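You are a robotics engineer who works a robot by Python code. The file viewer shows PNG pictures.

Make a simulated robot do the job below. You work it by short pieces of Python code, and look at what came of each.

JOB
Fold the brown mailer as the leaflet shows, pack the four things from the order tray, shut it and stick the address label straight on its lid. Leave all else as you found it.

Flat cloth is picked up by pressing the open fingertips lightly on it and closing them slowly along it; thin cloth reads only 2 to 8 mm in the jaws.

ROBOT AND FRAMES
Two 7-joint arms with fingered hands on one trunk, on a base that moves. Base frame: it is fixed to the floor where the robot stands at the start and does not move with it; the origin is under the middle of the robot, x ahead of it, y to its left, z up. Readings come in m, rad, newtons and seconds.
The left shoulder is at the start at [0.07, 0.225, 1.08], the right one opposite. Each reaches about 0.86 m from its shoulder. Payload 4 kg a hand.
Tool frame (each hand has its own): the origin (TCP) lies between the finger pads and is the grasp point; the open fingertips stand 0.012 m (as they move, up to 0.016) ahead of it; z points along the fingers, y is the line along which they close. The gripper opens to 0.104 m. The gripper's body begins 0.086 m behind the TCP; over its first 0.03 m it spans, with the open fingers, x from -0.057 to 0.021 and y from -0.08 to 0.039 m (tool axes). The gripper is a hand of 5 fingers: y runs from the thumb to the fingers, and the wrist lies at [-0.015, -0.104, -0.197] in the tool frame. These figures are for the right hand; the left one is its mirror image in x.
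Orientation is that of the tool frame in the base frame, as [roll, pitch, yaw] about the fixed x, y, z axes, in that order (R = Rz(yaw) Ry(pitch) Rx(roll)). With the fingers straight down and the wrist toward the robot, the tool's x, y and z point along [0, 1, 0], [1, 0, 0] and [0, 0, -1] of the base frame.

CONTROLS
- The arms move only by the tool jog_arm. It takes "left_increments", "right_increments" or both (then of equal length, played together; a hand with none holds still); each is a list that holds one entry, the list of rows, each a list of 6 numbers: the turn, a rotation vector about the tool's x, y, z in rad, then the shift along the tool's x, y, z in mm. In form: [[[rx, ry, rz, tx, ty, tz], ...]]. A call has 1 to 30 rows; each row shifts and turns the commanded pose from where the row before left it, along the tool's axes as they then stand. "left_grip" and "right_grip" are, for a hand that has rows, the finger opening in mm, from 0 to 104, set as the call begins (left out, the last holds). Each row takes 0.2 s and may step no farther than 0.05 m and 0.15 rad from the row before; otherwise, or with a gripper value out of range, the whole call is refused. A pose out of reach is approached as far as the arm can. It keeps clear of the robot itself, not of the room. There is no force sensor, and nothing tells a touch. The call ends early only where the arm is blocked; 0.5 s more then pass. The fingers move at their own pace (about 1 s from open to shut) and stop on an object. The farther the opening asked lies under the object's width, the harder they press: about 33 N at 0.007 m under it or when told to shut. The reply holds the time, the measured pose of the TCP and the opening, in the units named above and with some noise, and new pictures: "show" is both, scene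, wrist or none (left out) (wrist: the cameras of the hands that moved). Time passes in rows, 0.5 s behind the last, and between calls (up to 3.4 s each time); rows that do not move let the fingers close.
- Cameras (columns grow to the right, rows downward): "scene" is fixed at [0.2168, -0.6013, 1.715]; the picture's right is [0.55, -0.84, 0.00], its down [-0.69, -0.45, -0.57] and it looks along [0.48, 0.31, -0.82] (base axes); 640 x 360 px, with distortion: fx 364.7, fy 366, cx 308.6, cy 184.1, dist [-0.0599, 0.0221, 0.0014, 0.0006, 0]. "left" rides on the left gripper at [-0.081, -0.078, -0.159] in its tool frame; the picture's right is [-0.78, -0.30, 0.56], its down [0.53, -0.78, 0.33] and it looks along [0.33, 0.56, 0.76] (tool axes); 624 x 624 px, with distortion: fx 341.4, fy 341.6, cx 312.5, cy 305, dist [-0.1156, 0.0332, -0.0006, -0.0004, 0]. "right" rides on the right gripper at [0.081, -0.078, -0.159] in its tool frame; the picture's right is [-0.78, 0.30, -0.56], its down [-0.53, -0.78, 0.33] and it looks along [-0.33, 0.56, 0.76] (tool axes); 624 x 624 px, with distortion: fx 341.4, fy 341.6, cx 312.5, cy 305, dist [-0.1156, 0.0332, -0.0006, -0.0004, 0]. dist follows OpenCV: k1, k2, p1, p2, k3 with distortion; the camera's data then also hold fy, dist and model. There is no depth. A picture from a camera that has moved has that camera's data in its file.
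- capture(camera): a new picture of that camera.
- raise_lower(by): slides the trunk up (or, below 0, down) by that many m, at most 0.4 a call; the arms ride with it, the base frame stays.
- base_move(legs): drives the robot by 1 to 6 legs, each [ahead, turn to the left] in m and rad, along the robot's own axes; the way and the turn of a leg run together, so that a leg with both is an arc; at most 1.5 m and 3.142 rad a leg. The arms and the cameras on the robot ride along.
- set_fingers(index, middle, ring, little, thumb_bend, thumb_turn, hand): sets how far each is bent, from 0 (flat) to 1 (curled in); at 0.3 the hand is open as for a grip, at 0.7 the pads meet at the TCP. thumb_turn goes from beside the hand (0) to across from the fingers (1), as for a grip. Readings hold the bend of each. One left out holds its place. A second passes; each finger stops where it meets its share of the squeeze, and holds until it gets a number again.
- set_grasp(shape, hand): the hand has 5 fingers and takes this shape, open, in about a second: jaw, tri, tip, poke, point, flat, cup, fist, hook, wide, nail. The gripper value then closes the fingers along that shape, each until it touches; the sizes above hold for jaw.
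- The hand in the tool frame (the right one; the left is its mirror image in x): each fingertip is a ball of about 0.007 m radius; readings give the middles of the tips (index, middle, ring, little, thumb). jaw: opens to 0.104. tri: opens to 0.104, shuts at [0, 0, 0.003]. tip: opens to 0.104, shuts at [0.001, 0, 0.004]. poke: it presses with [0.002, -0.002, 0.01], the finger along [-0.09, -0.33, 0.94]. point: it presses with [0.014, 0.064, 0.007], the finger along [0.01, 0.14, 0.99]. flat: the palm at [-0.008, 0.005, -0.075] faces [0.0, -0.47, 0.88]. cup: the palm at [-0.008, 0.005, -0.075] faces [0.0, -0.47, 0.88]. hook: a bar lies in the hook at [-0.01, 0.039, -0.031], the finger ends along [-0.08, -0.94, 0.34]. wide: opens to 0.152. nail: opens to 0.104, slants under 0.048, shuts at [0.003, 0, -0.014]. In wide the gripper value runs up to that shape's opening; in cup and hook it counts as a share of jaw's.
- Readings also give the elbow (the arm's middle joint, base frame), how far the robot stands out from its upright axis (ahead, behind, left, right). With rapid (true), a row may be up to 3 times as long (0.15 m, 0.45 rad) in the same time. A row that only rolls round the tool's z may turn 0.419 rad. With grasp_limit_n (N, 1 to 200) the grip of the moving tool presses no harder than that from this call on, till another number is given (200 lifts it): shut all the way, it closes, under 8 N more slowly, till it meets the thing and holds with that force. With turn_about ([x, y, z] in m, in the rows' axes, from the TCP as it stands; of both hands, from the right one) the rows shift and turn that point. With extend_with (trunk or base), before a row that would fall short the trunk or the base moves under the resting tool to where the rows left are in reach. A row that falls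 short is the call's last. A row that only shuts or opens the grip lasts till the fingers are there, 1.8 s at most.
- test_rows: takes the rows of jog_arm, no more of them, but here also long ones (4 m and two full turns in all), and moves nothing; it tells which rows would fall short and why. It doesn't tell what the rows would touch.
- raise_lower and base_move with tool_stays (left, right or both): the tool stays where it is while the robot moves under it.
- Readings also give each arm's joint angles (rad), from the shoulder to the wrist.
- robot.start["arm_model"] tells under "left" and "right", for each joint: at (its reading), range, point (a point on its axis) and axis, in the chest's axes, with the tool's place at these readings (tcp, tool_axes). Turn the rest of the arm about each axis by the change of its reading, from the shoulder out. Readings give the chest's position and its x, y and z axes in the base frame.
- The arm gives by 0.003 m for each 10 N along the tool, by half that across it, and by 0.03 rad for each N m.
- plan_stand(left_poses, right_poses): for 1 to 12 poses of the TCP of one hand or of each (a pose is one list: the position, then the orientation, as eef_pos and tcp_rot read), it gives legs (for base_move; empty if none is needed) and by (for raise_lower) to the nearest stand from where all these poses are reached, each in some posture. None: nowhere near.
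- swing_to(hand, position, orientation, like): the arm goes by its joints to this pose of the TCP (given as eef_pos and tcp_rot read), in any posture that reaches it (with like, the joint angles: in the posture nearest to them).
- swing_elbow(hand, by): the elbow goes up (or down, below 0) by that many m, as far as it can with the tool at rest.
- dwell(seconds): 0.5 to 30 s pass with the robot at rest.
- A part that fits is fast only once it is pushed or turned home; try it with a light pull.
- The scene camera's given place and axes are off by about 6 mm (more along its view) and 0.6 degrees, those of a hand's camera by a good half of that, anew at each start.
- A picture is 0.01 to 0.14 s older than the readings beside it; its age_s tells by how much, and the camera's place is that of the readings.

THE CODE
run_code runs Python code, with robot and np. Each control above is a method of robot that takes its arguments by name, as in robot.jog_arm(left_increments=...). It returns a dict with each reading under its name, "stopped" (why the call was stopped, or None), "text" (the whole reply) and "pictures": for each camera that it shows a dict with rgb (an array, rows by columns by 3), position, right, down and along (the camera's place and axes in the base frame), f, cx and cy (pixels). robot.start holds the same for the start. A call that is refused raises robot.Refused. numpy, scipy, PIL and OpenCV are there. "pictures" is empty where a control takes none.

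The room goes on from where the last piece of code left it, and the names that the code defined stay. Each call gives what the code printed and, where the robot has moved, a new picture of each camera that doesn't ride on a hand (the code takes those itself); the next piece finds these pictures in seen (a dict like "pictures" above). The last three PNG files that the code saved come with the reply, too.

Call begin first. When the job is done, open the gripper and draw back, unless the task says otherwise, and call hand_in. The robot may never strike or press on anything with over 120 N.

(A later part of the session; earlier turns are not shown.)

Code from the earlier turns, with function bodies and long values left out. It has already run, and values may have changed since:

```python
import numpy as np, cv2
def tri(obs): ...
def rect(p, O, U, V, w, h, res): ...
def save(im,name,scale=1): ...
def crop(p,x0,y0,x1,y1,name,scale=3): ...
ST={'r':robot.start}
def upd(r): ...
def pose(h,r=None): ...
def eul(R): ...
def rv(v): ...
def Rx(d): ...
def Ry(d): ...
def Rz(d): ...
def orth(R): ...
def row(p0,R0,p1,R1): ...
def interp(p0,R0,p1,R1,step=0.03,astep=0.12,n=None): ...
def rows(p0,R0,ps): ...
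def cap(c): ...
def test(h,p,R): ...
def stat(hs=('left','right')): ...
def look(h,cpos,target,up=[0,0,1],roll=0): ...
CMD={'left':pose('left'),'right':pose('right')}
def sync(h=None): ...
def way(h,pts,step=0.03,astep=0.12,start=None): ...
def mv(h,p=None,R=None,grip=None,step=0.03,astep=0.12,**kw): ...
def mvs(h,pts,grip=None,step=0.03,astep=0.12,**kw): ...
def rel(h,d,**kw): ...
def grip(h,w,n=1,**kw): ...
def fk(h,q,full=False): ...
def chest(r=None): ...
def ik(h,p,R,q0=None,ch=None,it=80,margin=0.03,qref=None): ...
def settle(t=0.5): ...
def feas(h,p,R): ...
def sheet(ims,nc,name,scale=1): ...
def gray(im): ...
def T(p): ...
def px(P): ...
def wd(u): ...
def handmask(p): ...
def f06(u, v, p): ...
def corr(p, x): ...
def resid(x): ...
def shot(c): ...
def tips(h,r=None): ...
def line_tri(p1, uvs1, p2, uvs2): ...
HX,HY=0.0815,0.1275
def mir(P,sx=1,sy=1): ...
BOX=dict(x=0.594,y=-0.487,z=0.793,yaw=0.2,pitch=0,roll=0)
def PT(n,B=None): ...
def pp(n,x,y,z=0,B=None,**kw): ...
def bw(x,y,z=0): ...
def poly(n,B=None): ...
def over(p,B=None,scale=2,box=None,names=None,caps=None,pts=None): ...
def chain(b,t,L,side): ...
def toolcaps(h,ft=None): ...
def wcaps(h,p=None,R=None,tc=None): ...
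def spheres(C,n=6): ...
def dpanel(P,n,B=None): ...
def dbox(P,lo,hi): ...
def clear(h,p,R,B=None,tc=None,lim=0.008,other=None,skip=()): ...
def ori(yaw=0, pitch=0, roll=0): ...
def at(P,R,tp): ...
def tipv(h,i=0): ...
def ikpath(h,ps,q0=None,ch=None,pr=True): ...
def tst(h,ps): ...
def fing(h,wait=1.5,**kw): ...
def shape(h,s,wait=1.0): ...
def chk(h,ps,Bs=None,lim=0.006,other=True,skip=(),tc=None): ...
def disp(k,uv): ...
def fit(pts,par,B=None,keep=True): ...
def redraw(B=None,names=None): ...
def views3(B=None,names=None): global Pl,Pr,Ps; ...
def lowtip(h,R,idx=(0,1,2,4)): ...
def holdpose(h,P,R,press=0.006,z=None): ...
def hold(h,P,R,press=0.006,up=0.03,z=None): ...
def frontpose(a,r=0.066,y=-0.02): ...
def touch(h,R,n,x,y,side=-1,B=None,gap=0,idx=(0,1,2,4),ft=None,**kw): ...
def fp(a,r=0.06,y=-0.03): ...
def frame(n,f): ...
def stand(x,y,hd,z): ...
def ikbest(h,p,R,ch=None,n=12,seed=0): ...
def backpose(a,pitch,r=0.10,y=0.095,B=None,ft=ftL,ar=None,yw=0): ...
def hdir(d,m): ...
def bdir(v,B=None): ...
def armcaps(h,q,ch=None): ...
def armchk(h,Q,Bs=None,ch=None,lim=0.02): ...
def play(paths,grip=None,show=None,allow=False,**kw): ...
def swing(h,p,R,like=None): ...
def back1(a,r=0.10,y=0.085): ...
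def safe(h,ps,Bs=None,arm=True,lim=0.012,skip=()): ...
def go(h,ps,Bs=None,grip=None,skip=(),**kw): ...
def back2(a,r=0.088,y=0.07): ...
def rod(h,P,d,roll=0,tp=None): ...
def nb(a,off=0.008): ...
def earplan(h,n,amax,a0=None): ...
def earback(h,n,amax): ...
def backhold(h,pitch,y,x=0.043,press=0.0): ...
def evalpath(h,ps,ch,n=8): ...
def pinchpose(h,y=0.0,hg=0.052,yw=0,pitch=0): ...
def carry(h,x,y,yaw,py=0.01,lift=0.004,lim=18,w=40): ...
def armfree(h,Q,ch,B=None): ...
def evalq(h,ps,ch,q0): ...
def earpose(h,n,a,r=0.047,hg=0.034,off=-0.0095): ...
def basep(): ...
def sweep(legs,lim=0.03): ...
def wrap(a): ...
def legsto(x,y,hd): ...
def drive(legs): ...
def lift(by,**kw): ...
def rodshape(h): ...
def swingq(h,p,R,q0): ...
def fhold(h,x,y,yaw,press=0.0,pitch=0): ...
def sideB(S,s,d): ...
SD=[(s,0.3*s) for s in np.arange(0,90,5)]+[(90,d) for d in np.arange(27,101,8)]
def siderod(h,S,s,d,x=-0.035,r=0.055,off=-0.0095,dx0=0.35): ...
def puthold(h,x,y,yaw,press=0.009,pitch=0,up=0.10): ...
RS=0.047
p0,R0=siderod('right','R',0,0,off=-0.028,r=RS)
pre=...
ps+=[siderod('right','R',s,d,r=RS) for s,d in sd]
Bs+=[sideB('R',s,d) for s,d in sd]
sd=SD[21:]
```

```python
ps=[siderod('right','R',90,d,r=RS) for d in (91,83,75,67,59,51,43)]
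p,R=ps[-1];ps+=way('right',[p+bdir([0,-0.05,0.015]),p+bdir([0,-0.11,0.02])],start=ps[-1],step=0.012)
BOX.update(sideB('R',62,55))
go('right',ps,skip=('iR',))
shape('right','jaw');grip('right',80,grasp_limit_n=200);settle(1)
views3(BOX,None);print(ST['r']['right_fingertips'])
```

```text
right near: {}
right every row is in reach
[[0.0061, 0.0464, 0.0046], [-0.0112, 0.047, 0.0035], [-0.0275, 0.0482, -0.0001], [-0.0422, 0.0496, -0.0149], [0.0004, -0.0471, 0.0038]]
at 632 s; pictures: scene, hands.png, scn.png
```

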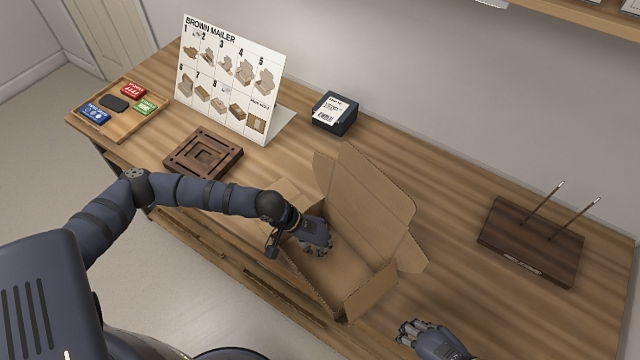

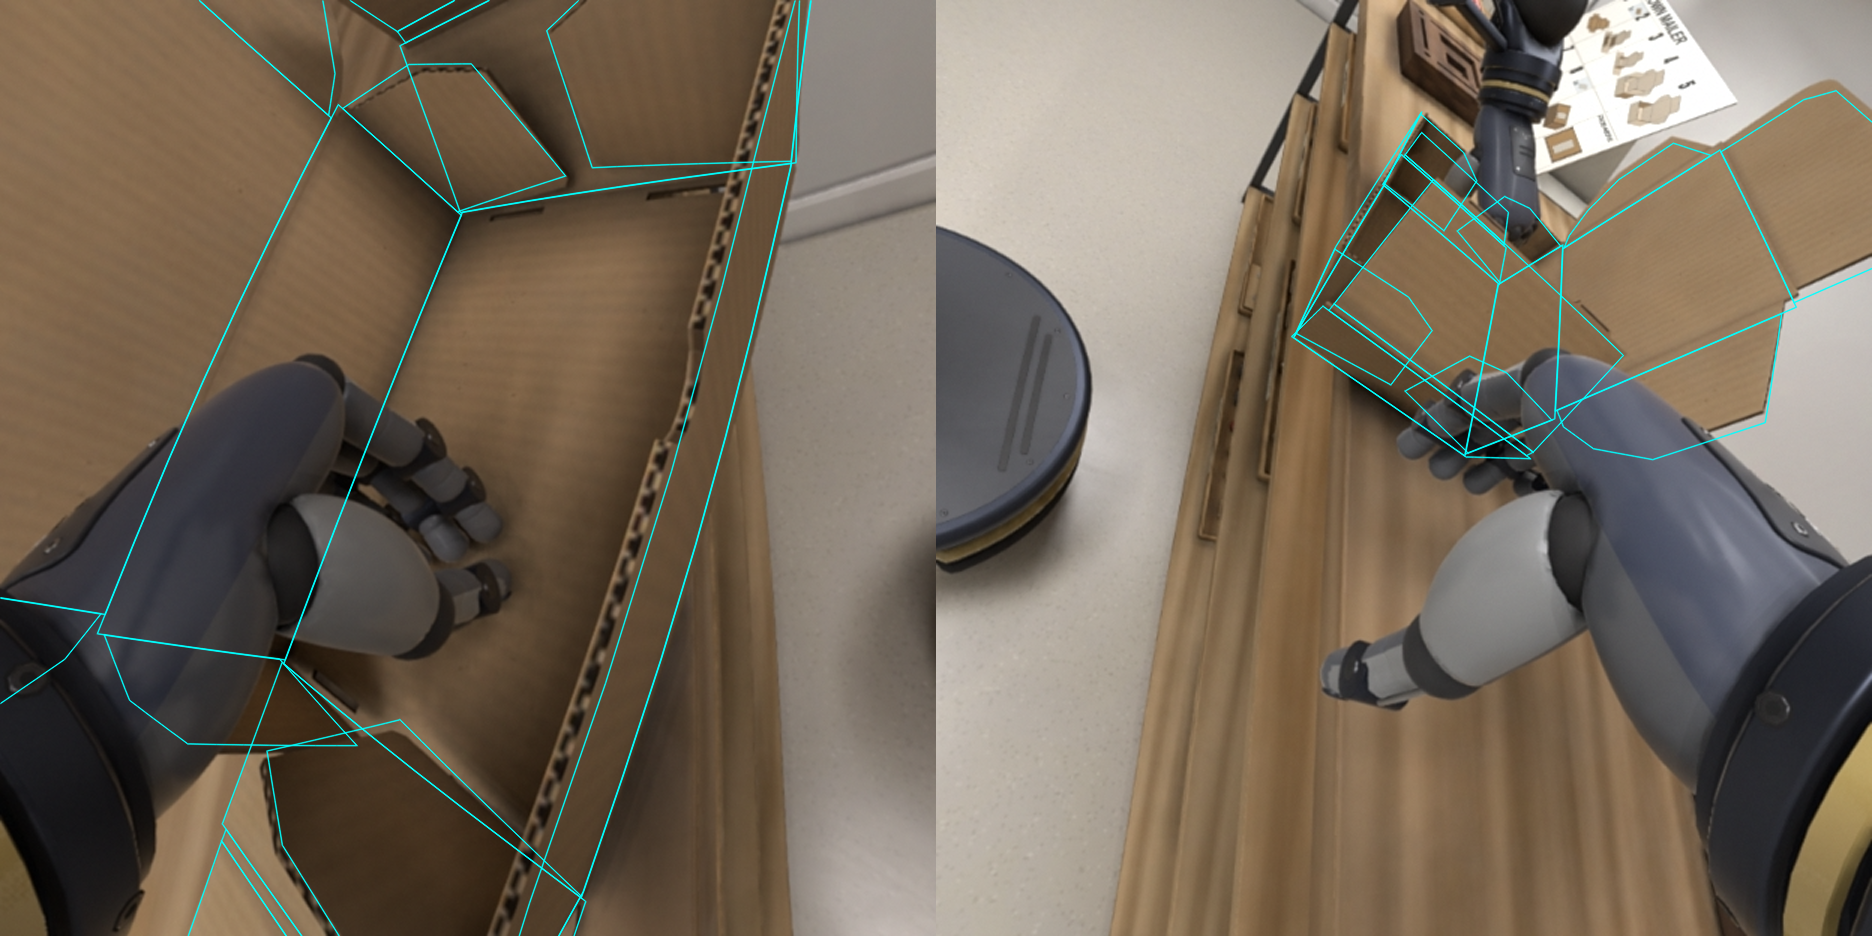

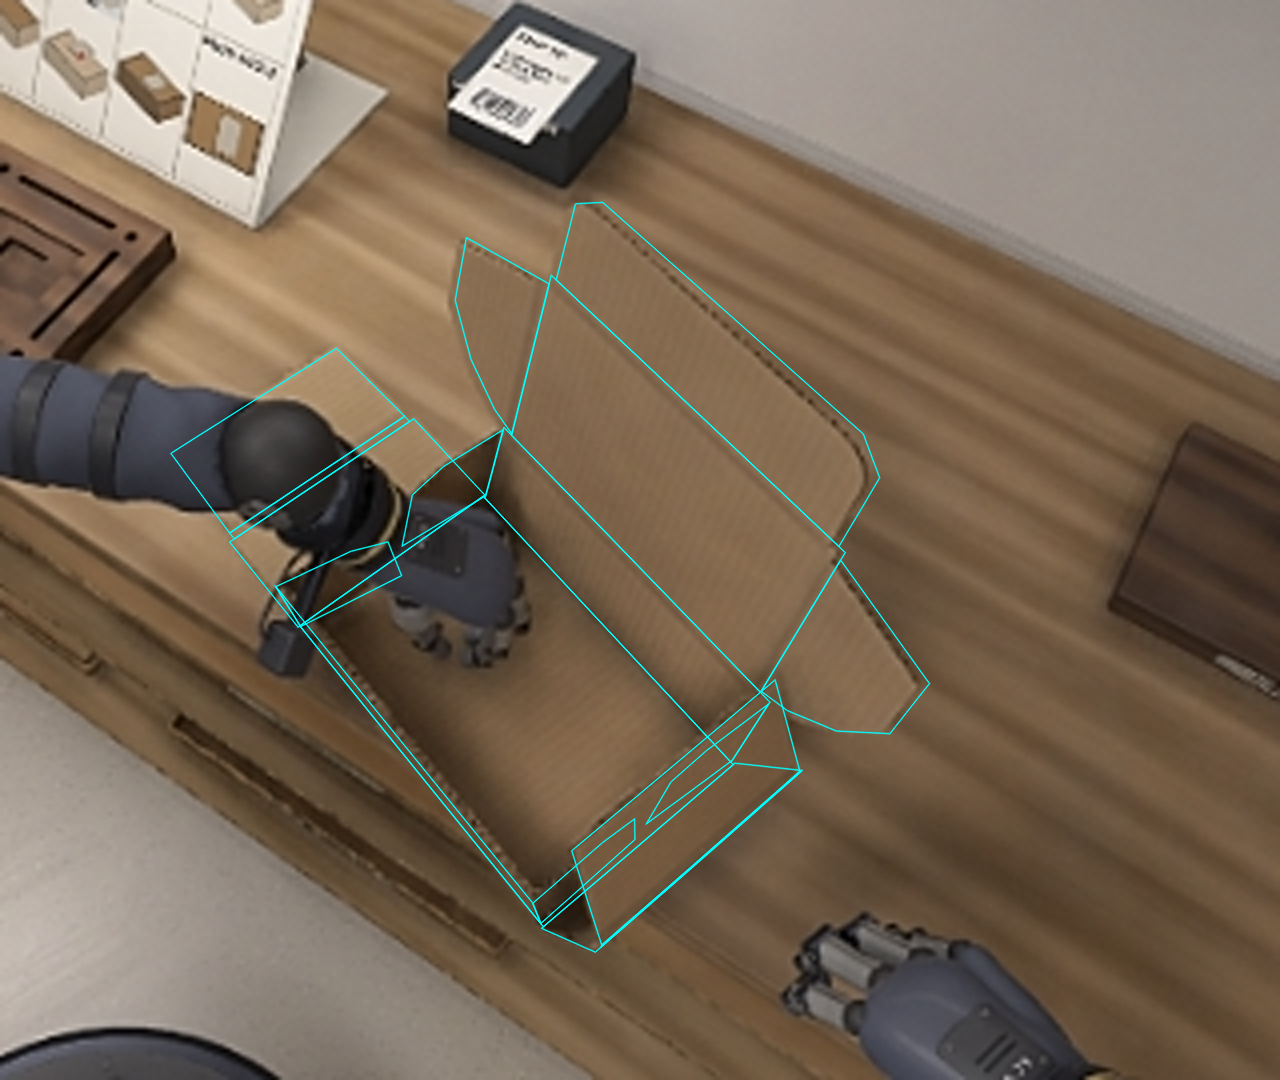

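```python
def jawR(S,p):
    sg=1 if S=='L' else -1;p=np.radians(p)
    z=bdir([0,-sg*np.sin(p),-np.cos(p)]);y=bdir([0,-sg*np.cos(p),np.sin(p)])
    return np.array([np.cross(y,z),y,z]).T
def jawtips(h,w):
    u=w/0.104;a=np.array([[0.006,0.007,0.004],[-0.011,0.007,0.004],[-0.027,0.008,0],[-0.042,0.01,-0.012],[0,-0.008,0.003]]);b=np.array([[0.006,0.059,0.003],[-0.011,0.059,0.004],[-0.028,0.06,0],[-0.043,0.057,-0.019],[0,-0.06,0.002]])
    return (a+(b-a)*u)*([1,1,1] if h=='right' else [-1,1,1])
def sidejaw(h,S,s,d,w=None,r=0.058,x=-0.012,off=-0.009,gap=0.0015):
    sg=1 if S=='L' else -1;phi=s+d-90
    p=np.interp(phi,[0,25,60,100,135,160,180],[62,58,34,28,12,3,0]);R=jawR(S,p)
    C=pp('i'+S,x,sg*(0.217+r),off,sideB(S,s,d))
    if w is None:
        u=(C-bw(0,sg*HY))@bdir([0,-sg,0]);w=(u+0.009+gap)/np.cos(np.radians(p))-0.0145
    return at(C,R,[0,w/2+0.007,0.004]),w
BOX.update(sideB('R',64,55),front=83,back=82.5,lid=0.5)
SJ=[(64,55),(70,55),(76,55),(82,56),(88,58),(90,66),(90,74),(90,82),(90,90),(90,98)]
W0=0.076
ps=[sidejaw('right','R',s,d,W0)[0] for s,d in SJ];Bs=[sideB('R',s,d) for s,d in SJ]
print([round(sidejaw('right','R',90,d)[1],4) for d in range(90,181,10)])
pre=way('right',[sidejaw('right','R',64,55,W0,off=-0.03)[0]],step=0.02);pre+=way('right',[ps[0]],start=pre[-1],step=0.008)
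grip('right',76)
go('right',pre+ps,[BOX]*len(pre)+Bs);BOX.update(Bs[-1])
views3(BOX,None);stat()
```

```text
[np.float64(0.0691), np.float64(0.0691), np.float64(0.0651), np.float64(0.0599), np.float64(0.0538), np.float64(0.0468), np.float64(0.0389), np.float64(0.0303), np.float64(0.0209), np.float64(0.011)]
right near: {'iR': ('f12', 1, 10), 'sR': ('t2', 9, 19), 'eFR': ('t2', 11, 19)}
right every row is in reach
left [ 0.5559 -0.3946  0.8054] [ 3.139 -0.008  0.466] w 0.0062 q [ 1.185  0.309 -1.496  1.592  1.141 -0.887  0.091] elb [0.3835, -0.0144, 1.0205]
right [ 0.5081 -0.5374  0.8615] [2.647 0.002 2.828] w 0.0763 q [ 1.126  1.417 -1.59   1.977 -0.449  0.497  1.539] elb [0.2371, -0.8899, 1.1073]
t 637.5 base [0.0516, -0.3627, 0.104] chest [0.0502, -0.3589, 1.1404]
at 637 s; pictures: scene, hands.png, scn.png
```

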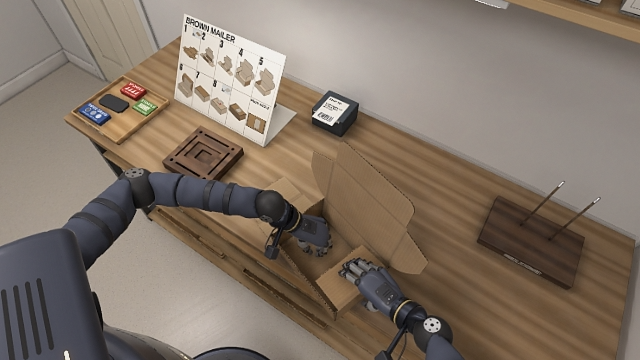

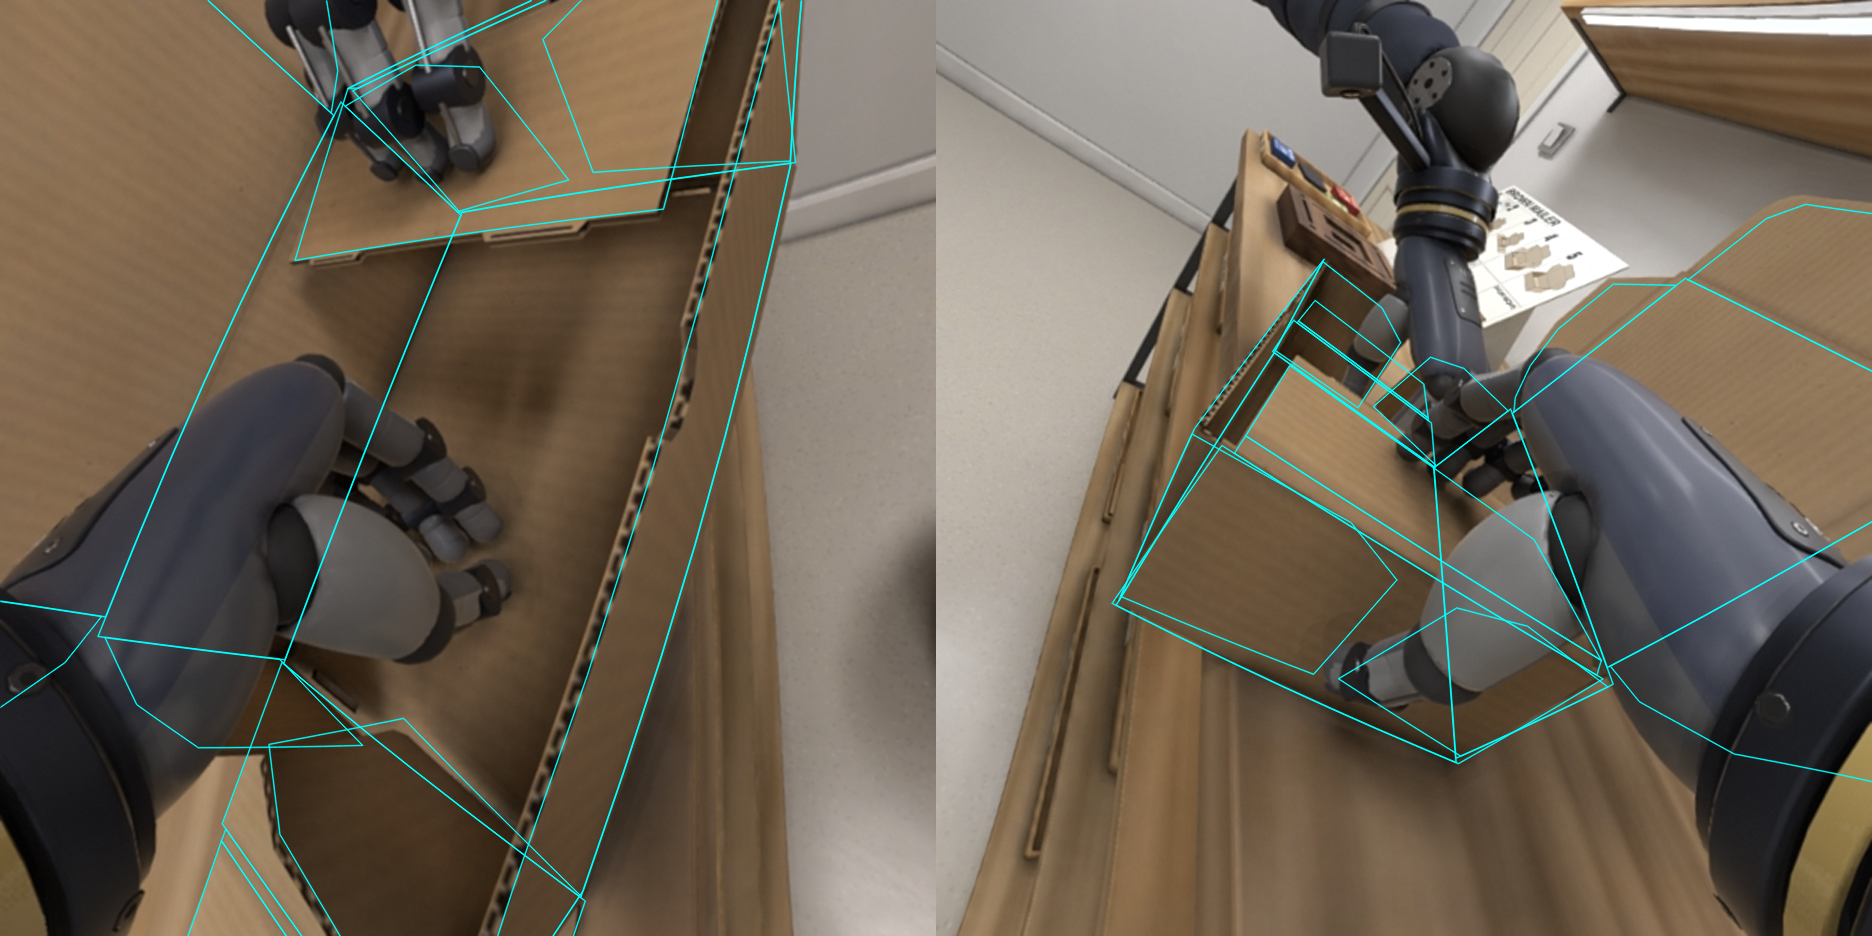

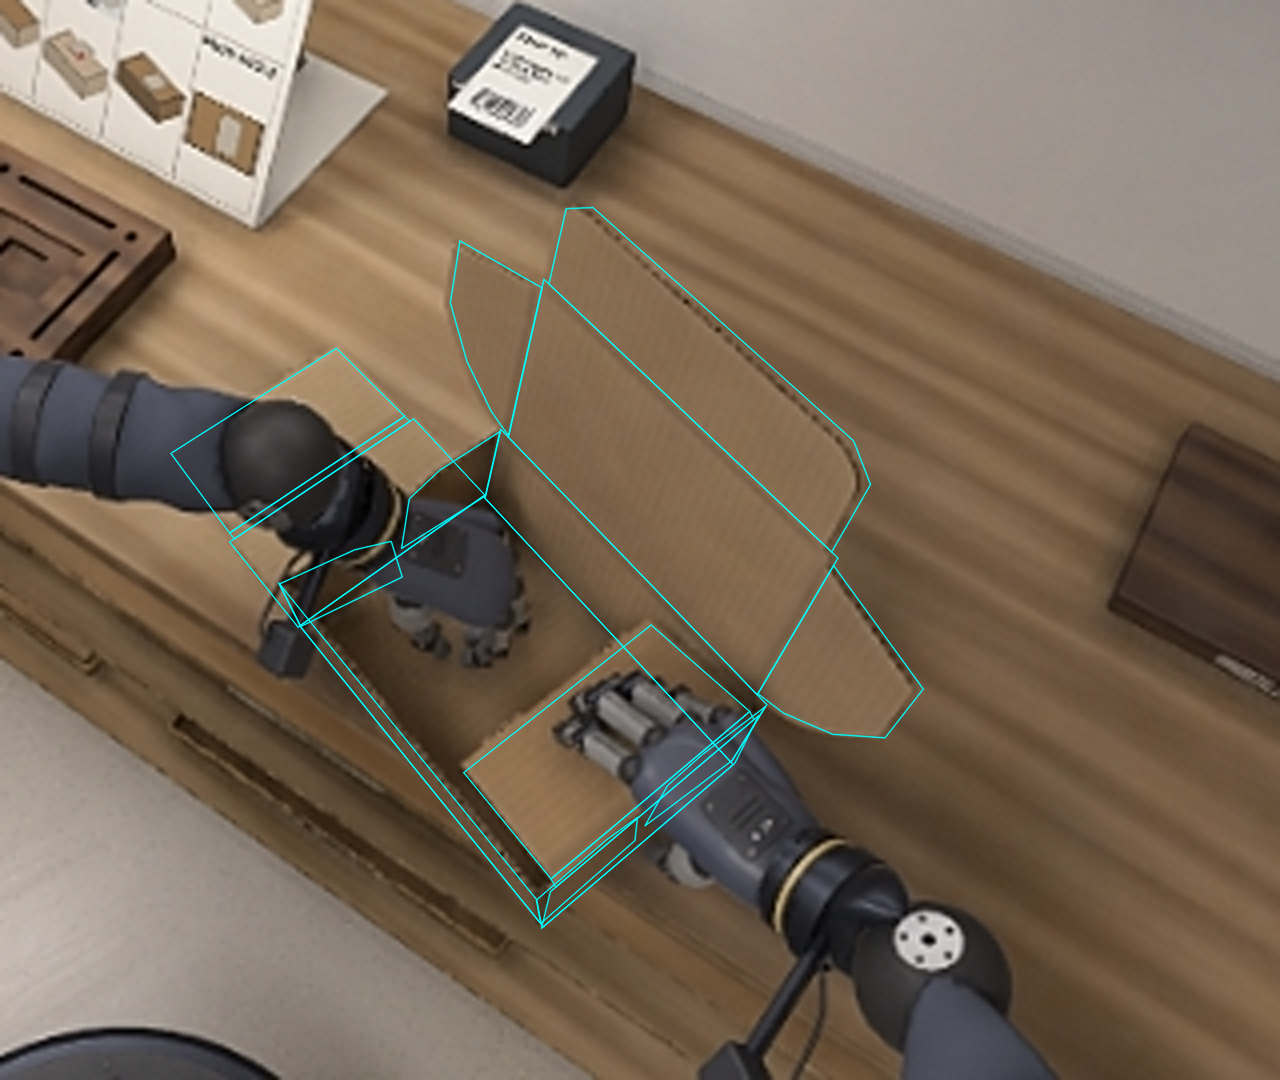

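```python
def rollsteps(h,S,ds):
    for d in ds:
        (p,R),w=sidejaw(h,S,90,d)
        ps=way(h,[(p,R)],step=0.005,astep=0.04)
        play({h:ps});grip(h,round(w*1000,1))
        print(d,round(w*1000,1),ST['r'][h+'_gripper_width'],(pose(h)[0]-p).round(4))
        BOX.update(sideB(S,90,d))
BOX.update(front=85,back=84)
print(chk('right',[sidejaw('right','R',90,d)[0] for d in (110,130,150,170,180)],lim=0.01,skip=('iR','sR','eFR','eBR','bR')))
rollsteps('right','R',[106,118,130,141,151])
views3(BOX,None)
```

```text
right near: {}
{}
106 66.8 0.0666 [0.     0.0015 0.0002]
118 61.0 0.063 [ 0.0009  0.0011 -0.0004]
130 53.8 0.0545 [-0.0008  0.0014 -0.0007]
141 46.0 0.0429 [ 0.0003  0.0006 -0.0013]
151 38.1 0.035 [ 0.0001 -0.0008 -0.0012]
at 648 s; pictures: scene, hands.png, scn.png
```

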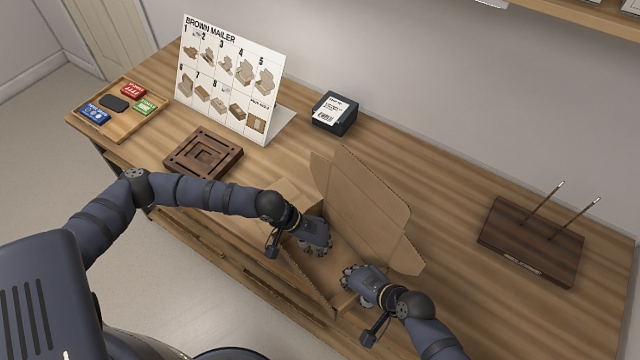

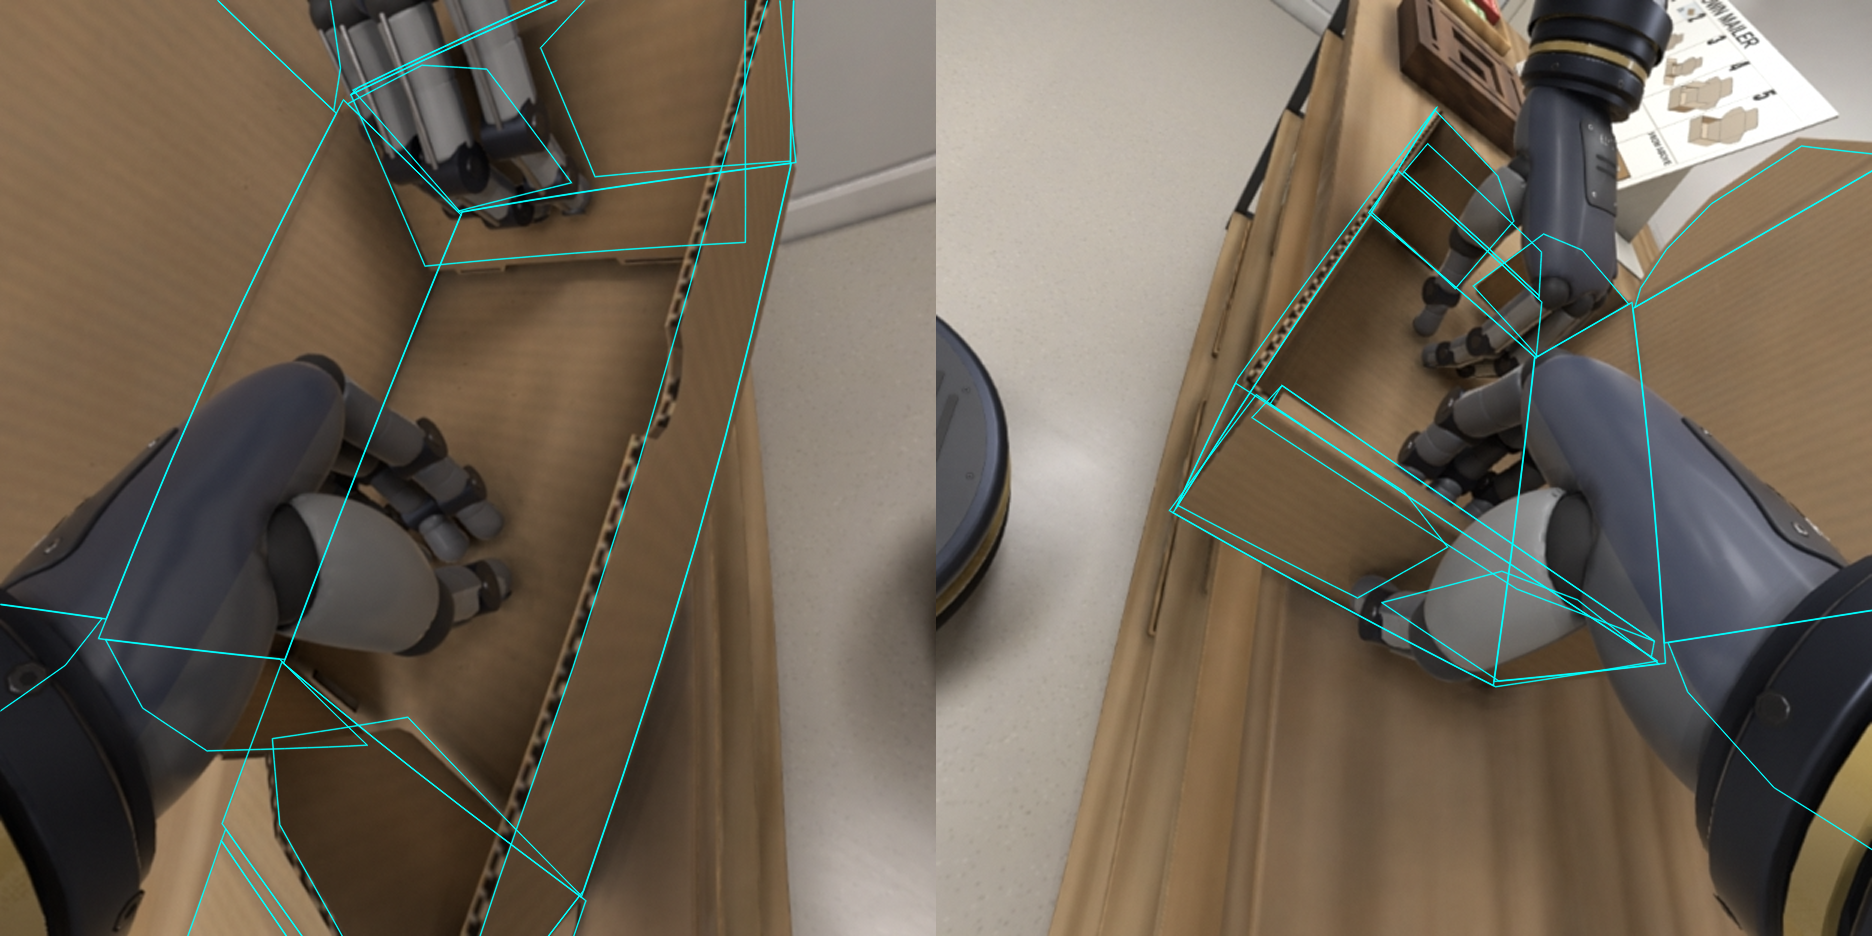

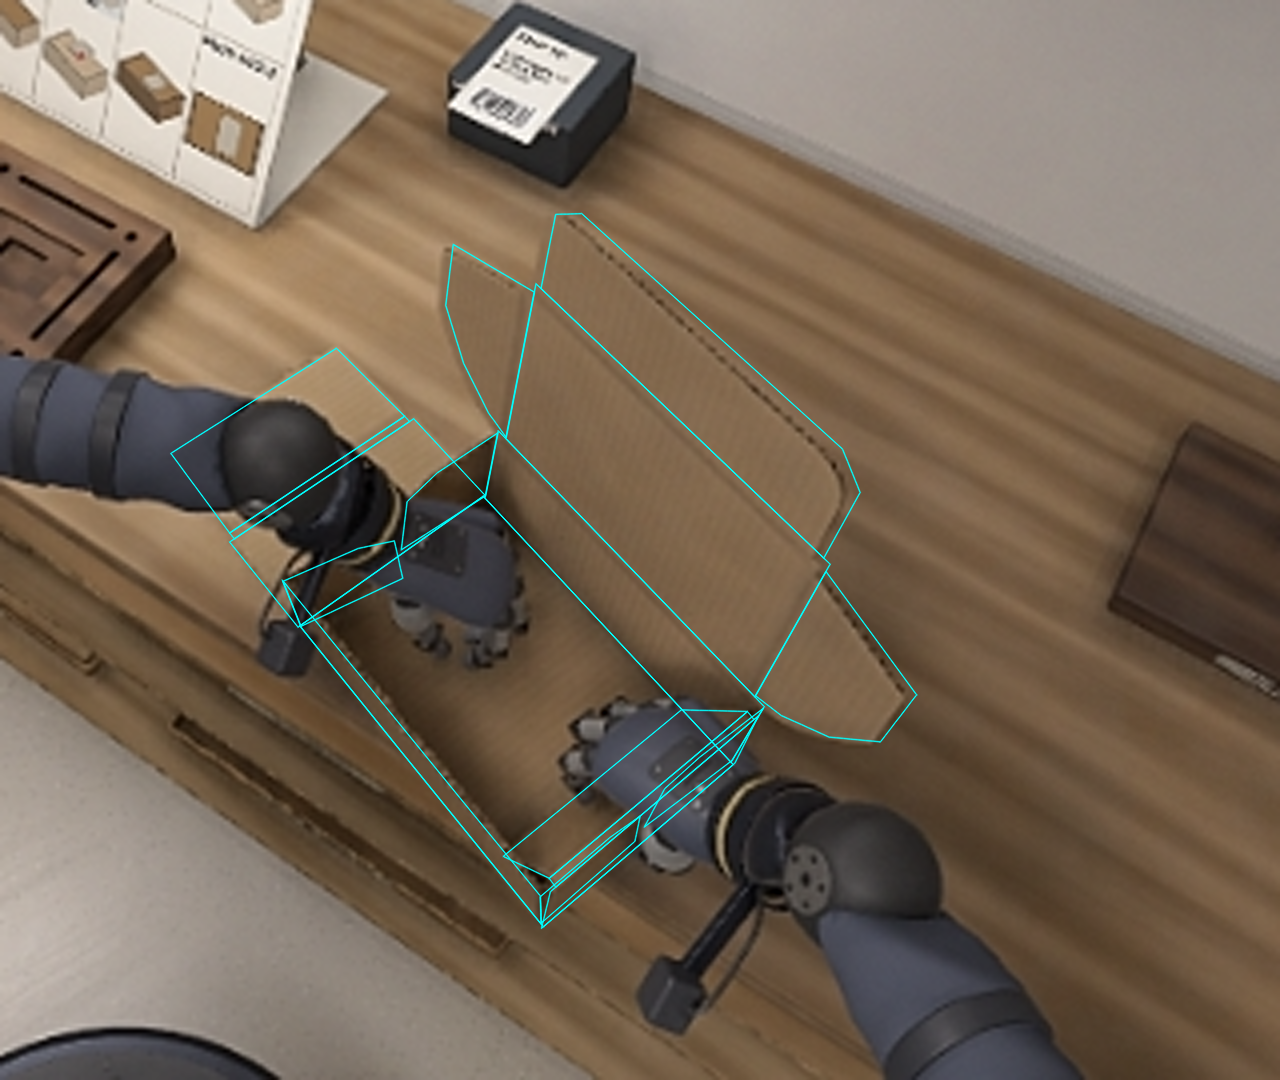

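```python
BOX.update(front=87,back=86)
rollsteps('right','R',[160,168])
A=shot('left')
(p,R),w=sidejaw('right','R',90,178)
play({'right':way('right',[(p,R)],step=0.005,astep=0.04)})
grip('right',0,grasp_limit_n=20);settle(1.0)
print(ST['r']['right_gripper_width'],ST['r']['right_fingertips'])
BOX.update(sideB('R',90,180))
views3(BOX,None)
sheet([A['rgb'][0:260,200:560],Pl['rgb'][0:260,200:560]],2,'a.png',2.5)
```

```text
right at [ 0.5035 -0.5498  0.8264] err mm [-1.4 -2.6 -2.6] deg [ 0.   0.2 -0. ] w 0.0273
160 30.3 0.0273 [-0.0014 -0.0026 -0.0026]
168 22.8 0.0234 [ 0.0008  0.0013 -0.0006]
right at [ 0.5042 -0.5518  0.8253] err mm [1.9 3.4 2.4] deg [ 0.3 -0.5  0.6] w 0.0258
right at [ 0.5042 -0.552   0.8253] err mm [1.9 3.2 2.4] deg [ 0.3 -0.5  0.5] w 0.0249
0.0244 [[0.0063, 0.0207, 0.0038], [-0.0112, 0.0204, 0.0024], [-0.0267, 0.0208, 0.0002], [-0.0434, 0.0192, -0.0124], [0.0011, -0.012, 0.001]]
at 655 s; pictures: scene, hands.png, scn.png, a.png
```

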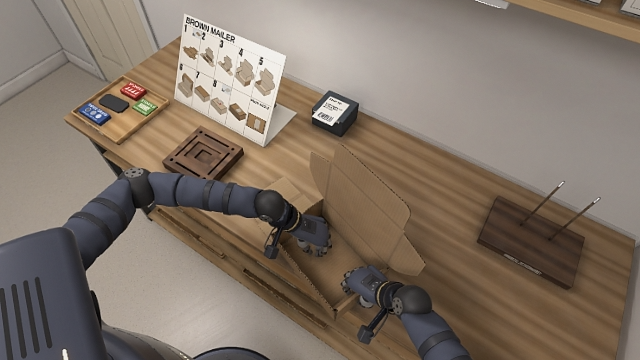

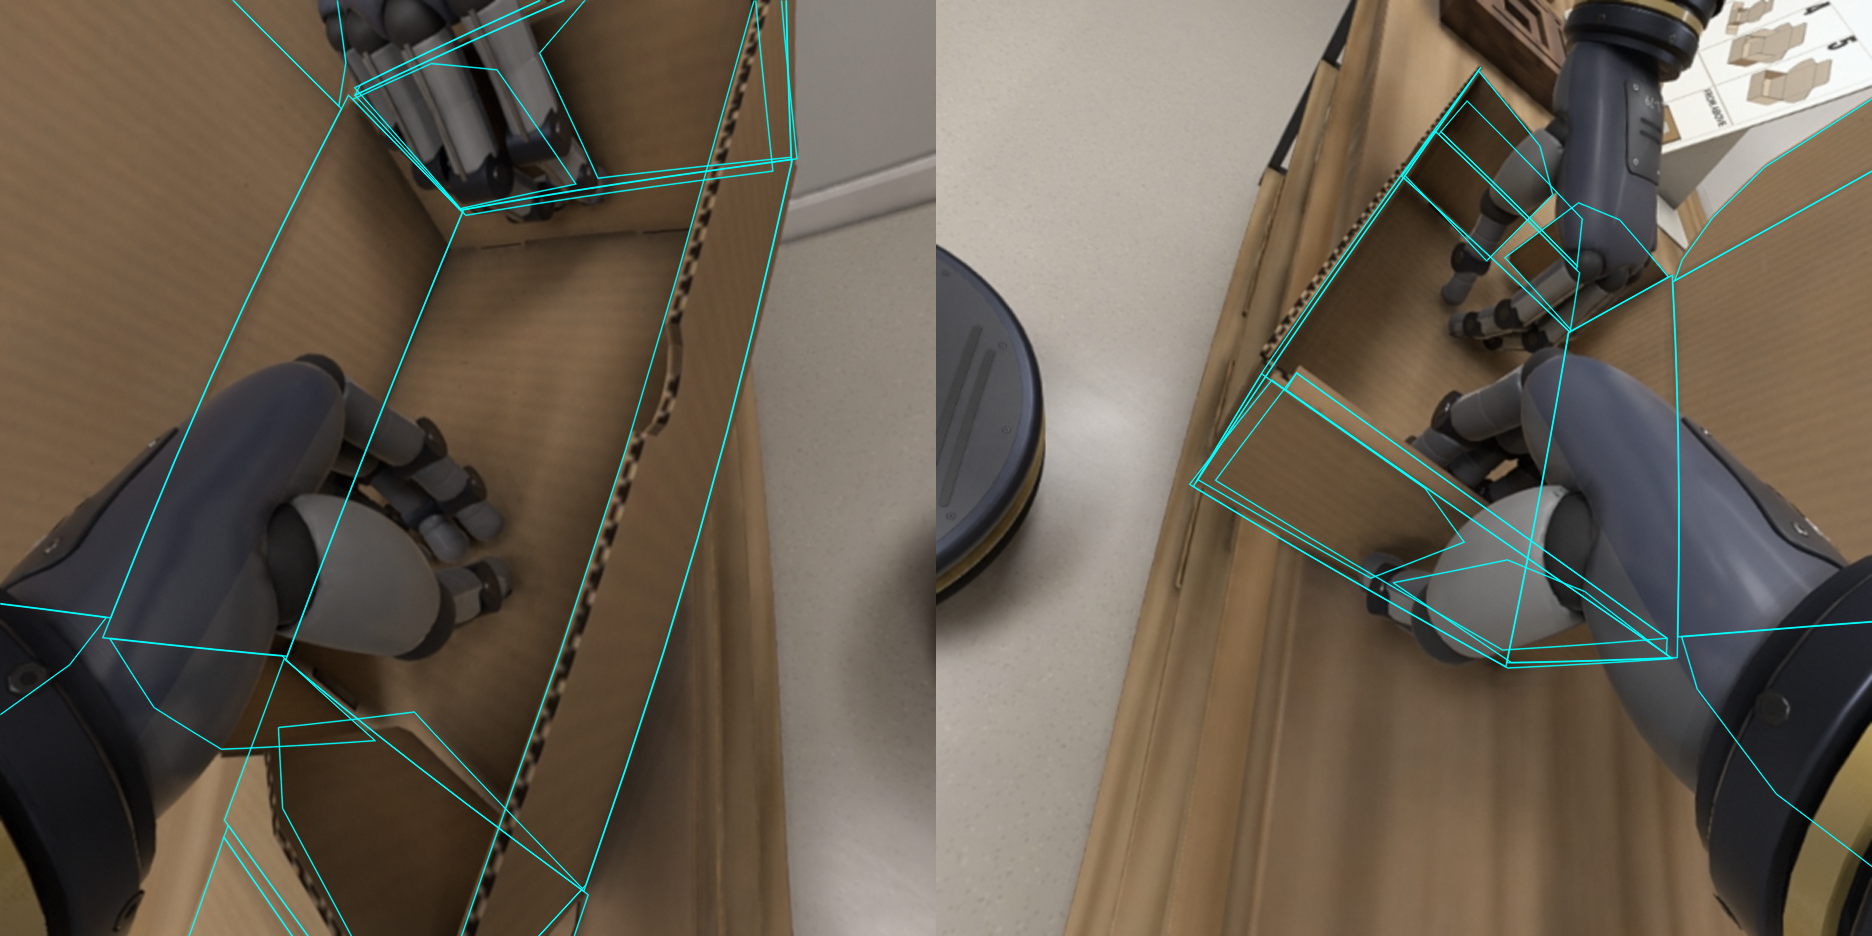

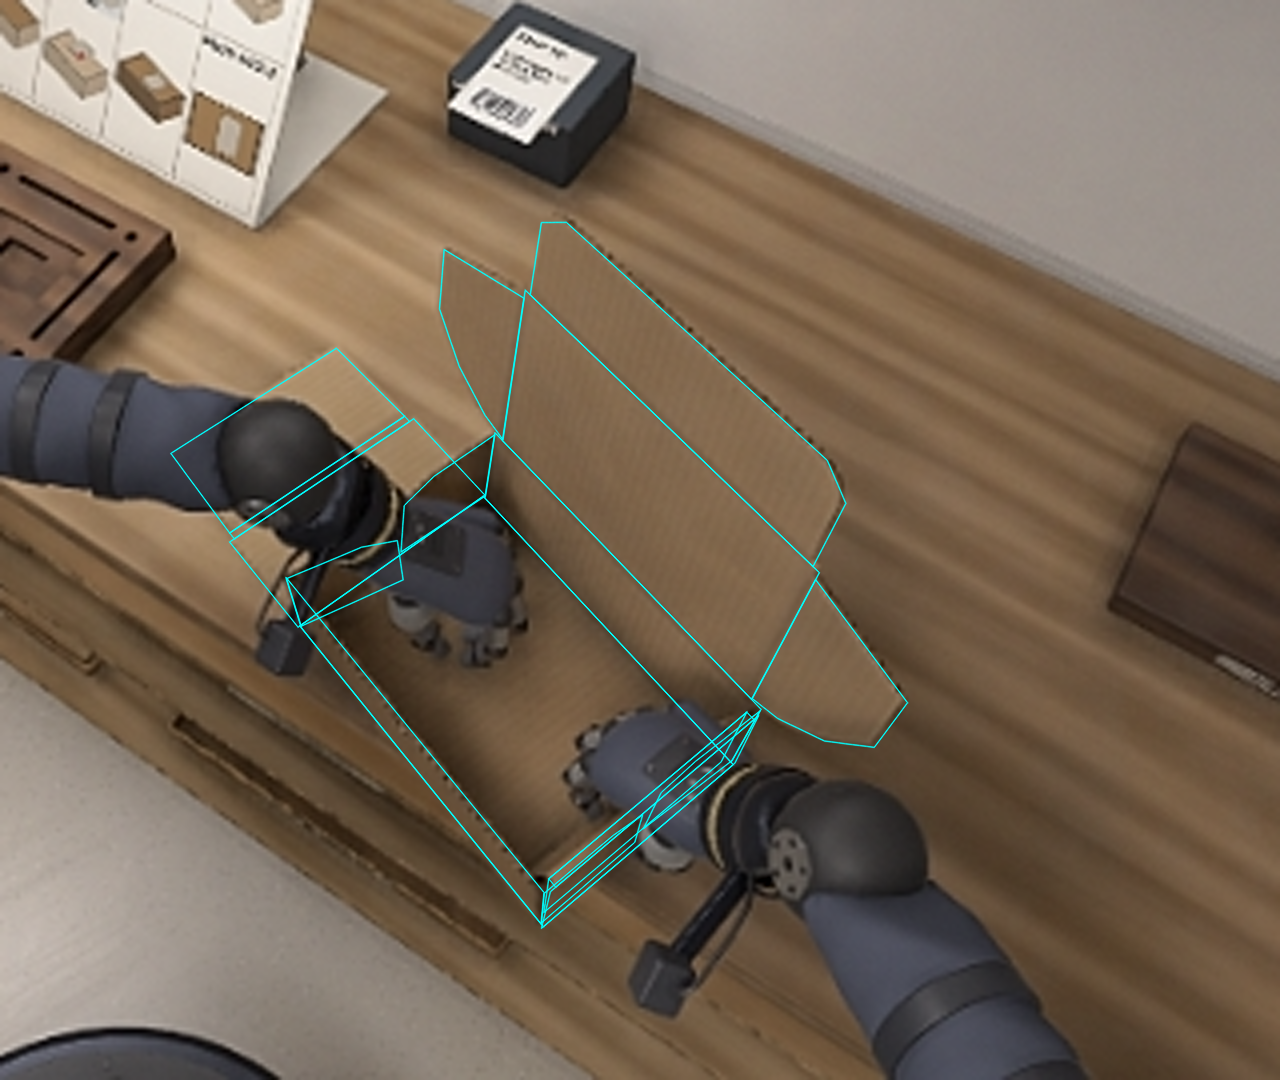

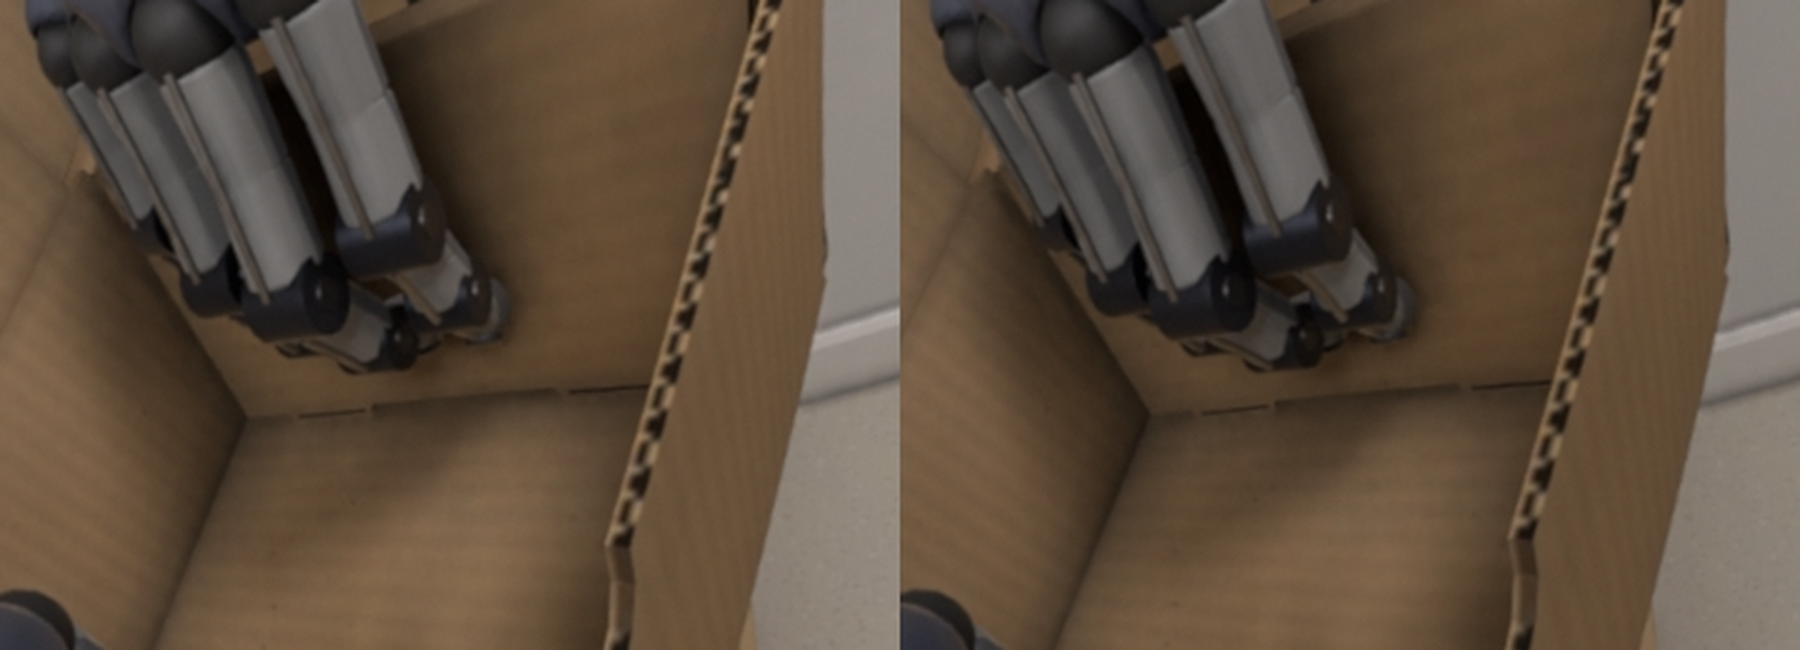

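```python
p,R=CMD['right']
play({'right':way('right',[p+[0,0,0.005]+bdir([0,0.002,0])],step=0.002)},grip={'right':0},grasp_limit_n=20)
settle(0.5);print(ST['r']['right_gripper_width'],pose('right')[0]-CMD['right'][0],ST['r']['right_fingertips'])
A=shot('left')
grip('right',0,grasp_limit_n=35);settle(1.0)
print(ST['r']['right_gripper_width'],pose('right')[0]-CMD['right'][0],ST['r']['right_fingertips'])
Pl=shot('left')
sheet([A['rgb'][0:260,200:560],Pl['rgb'][0:260,200:560]],2,'a.png',2.5)
```

```text
0.0208 [-0.0001  0.0012 -0.0025] [[0.0057, 0.0186, 0.0036], [-0.0118, 0.0196, 0.0043], [-0.0269, 0.0187, 0.0003], [-0.0432, 0.0168, -0.0121], [0.0017, -0.0115, 0.0023]]
right at [ 0.5025 -0.5544  0.8245] err mm [-0.4 -1.1 -3.4] deg [ 0.  -0.1  0.3] w 0.0164
0.0108 [-0.0004 -0.0006 -0.0022] [[0.0096, 0.0124, 0.0036], [-0.0109, 0.0129, 0.0036], [-0.0277, 0.0122, -0.0011], [-0.0418, 0.014, -0.0118], [0.0018, -0.0058, 0.0013]]
at 659 s; pictures: scene, a.png
```

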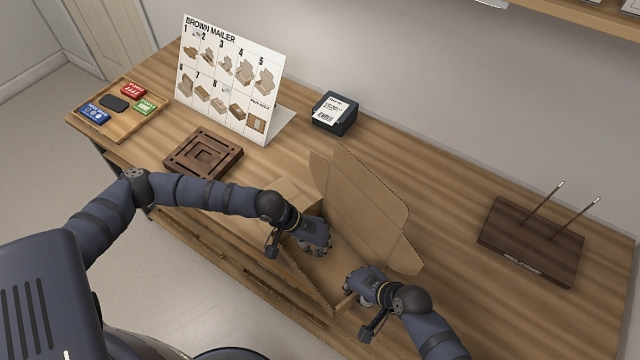

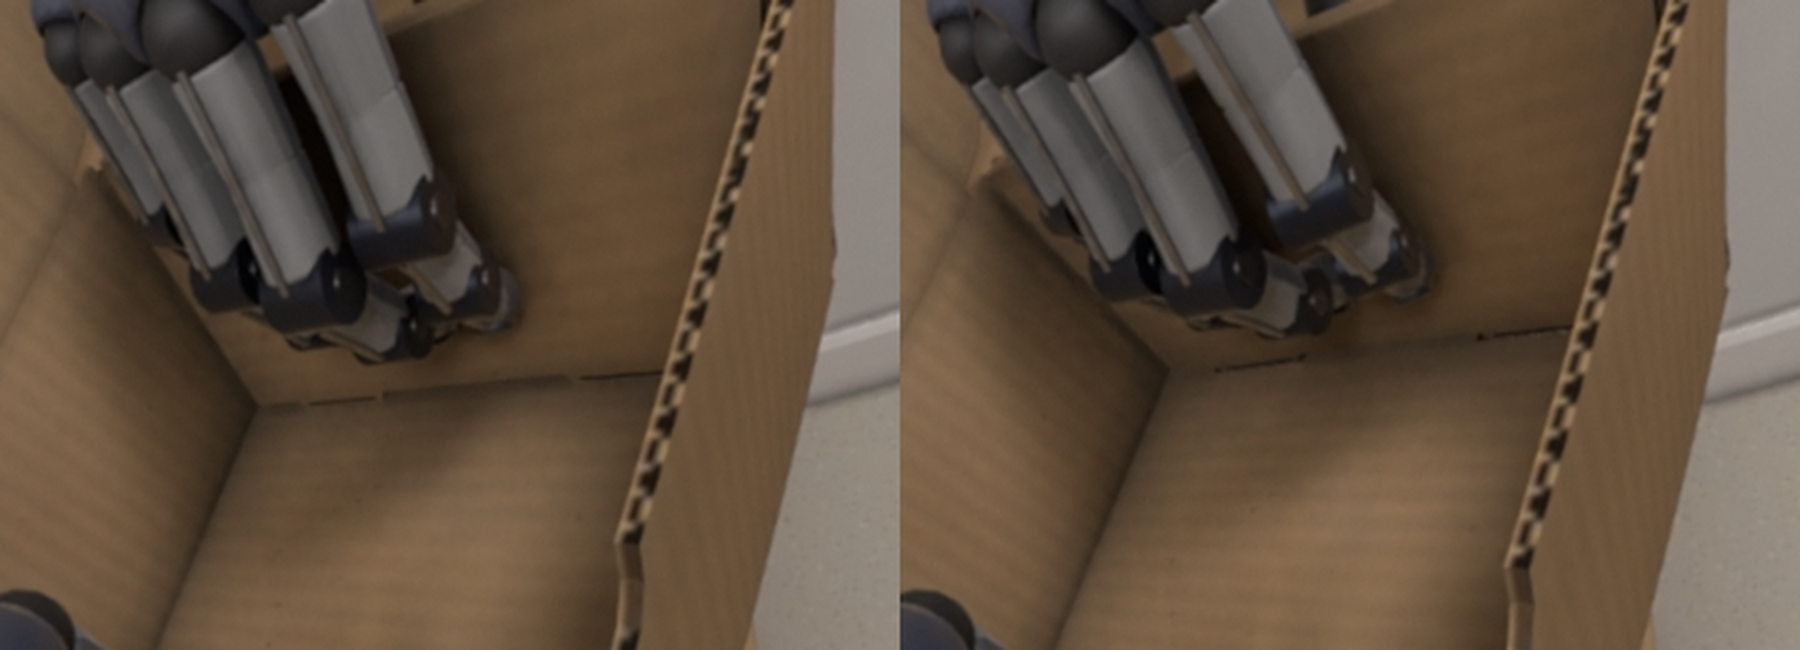

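```python
settle(0.5);print(ST['r']['right_gripper_width'])
A=shot('left')
p,R=CMD['right']
play({'right':way('right',[p+[0,0,-0.002]],step=0.002)})
grip('right',24);settle(0.5);A2=shot('left')
grip('right',40);settle(0.5)
rel('right',[0,0,0.09],step=0.015)
BOX.update(front=88,back=87,eBR=90,eFR=90)
views3(BOX,None)
sheet([A['rgb'][0:260,200:560],A2['rgb'][0:260,200:560],Pl['rgb'][0:260,200:560]],2,'a.png',2.5)
```

```text
0.0108
at 666 s; pictures: scene, hands.png, scn.png, a.png
```

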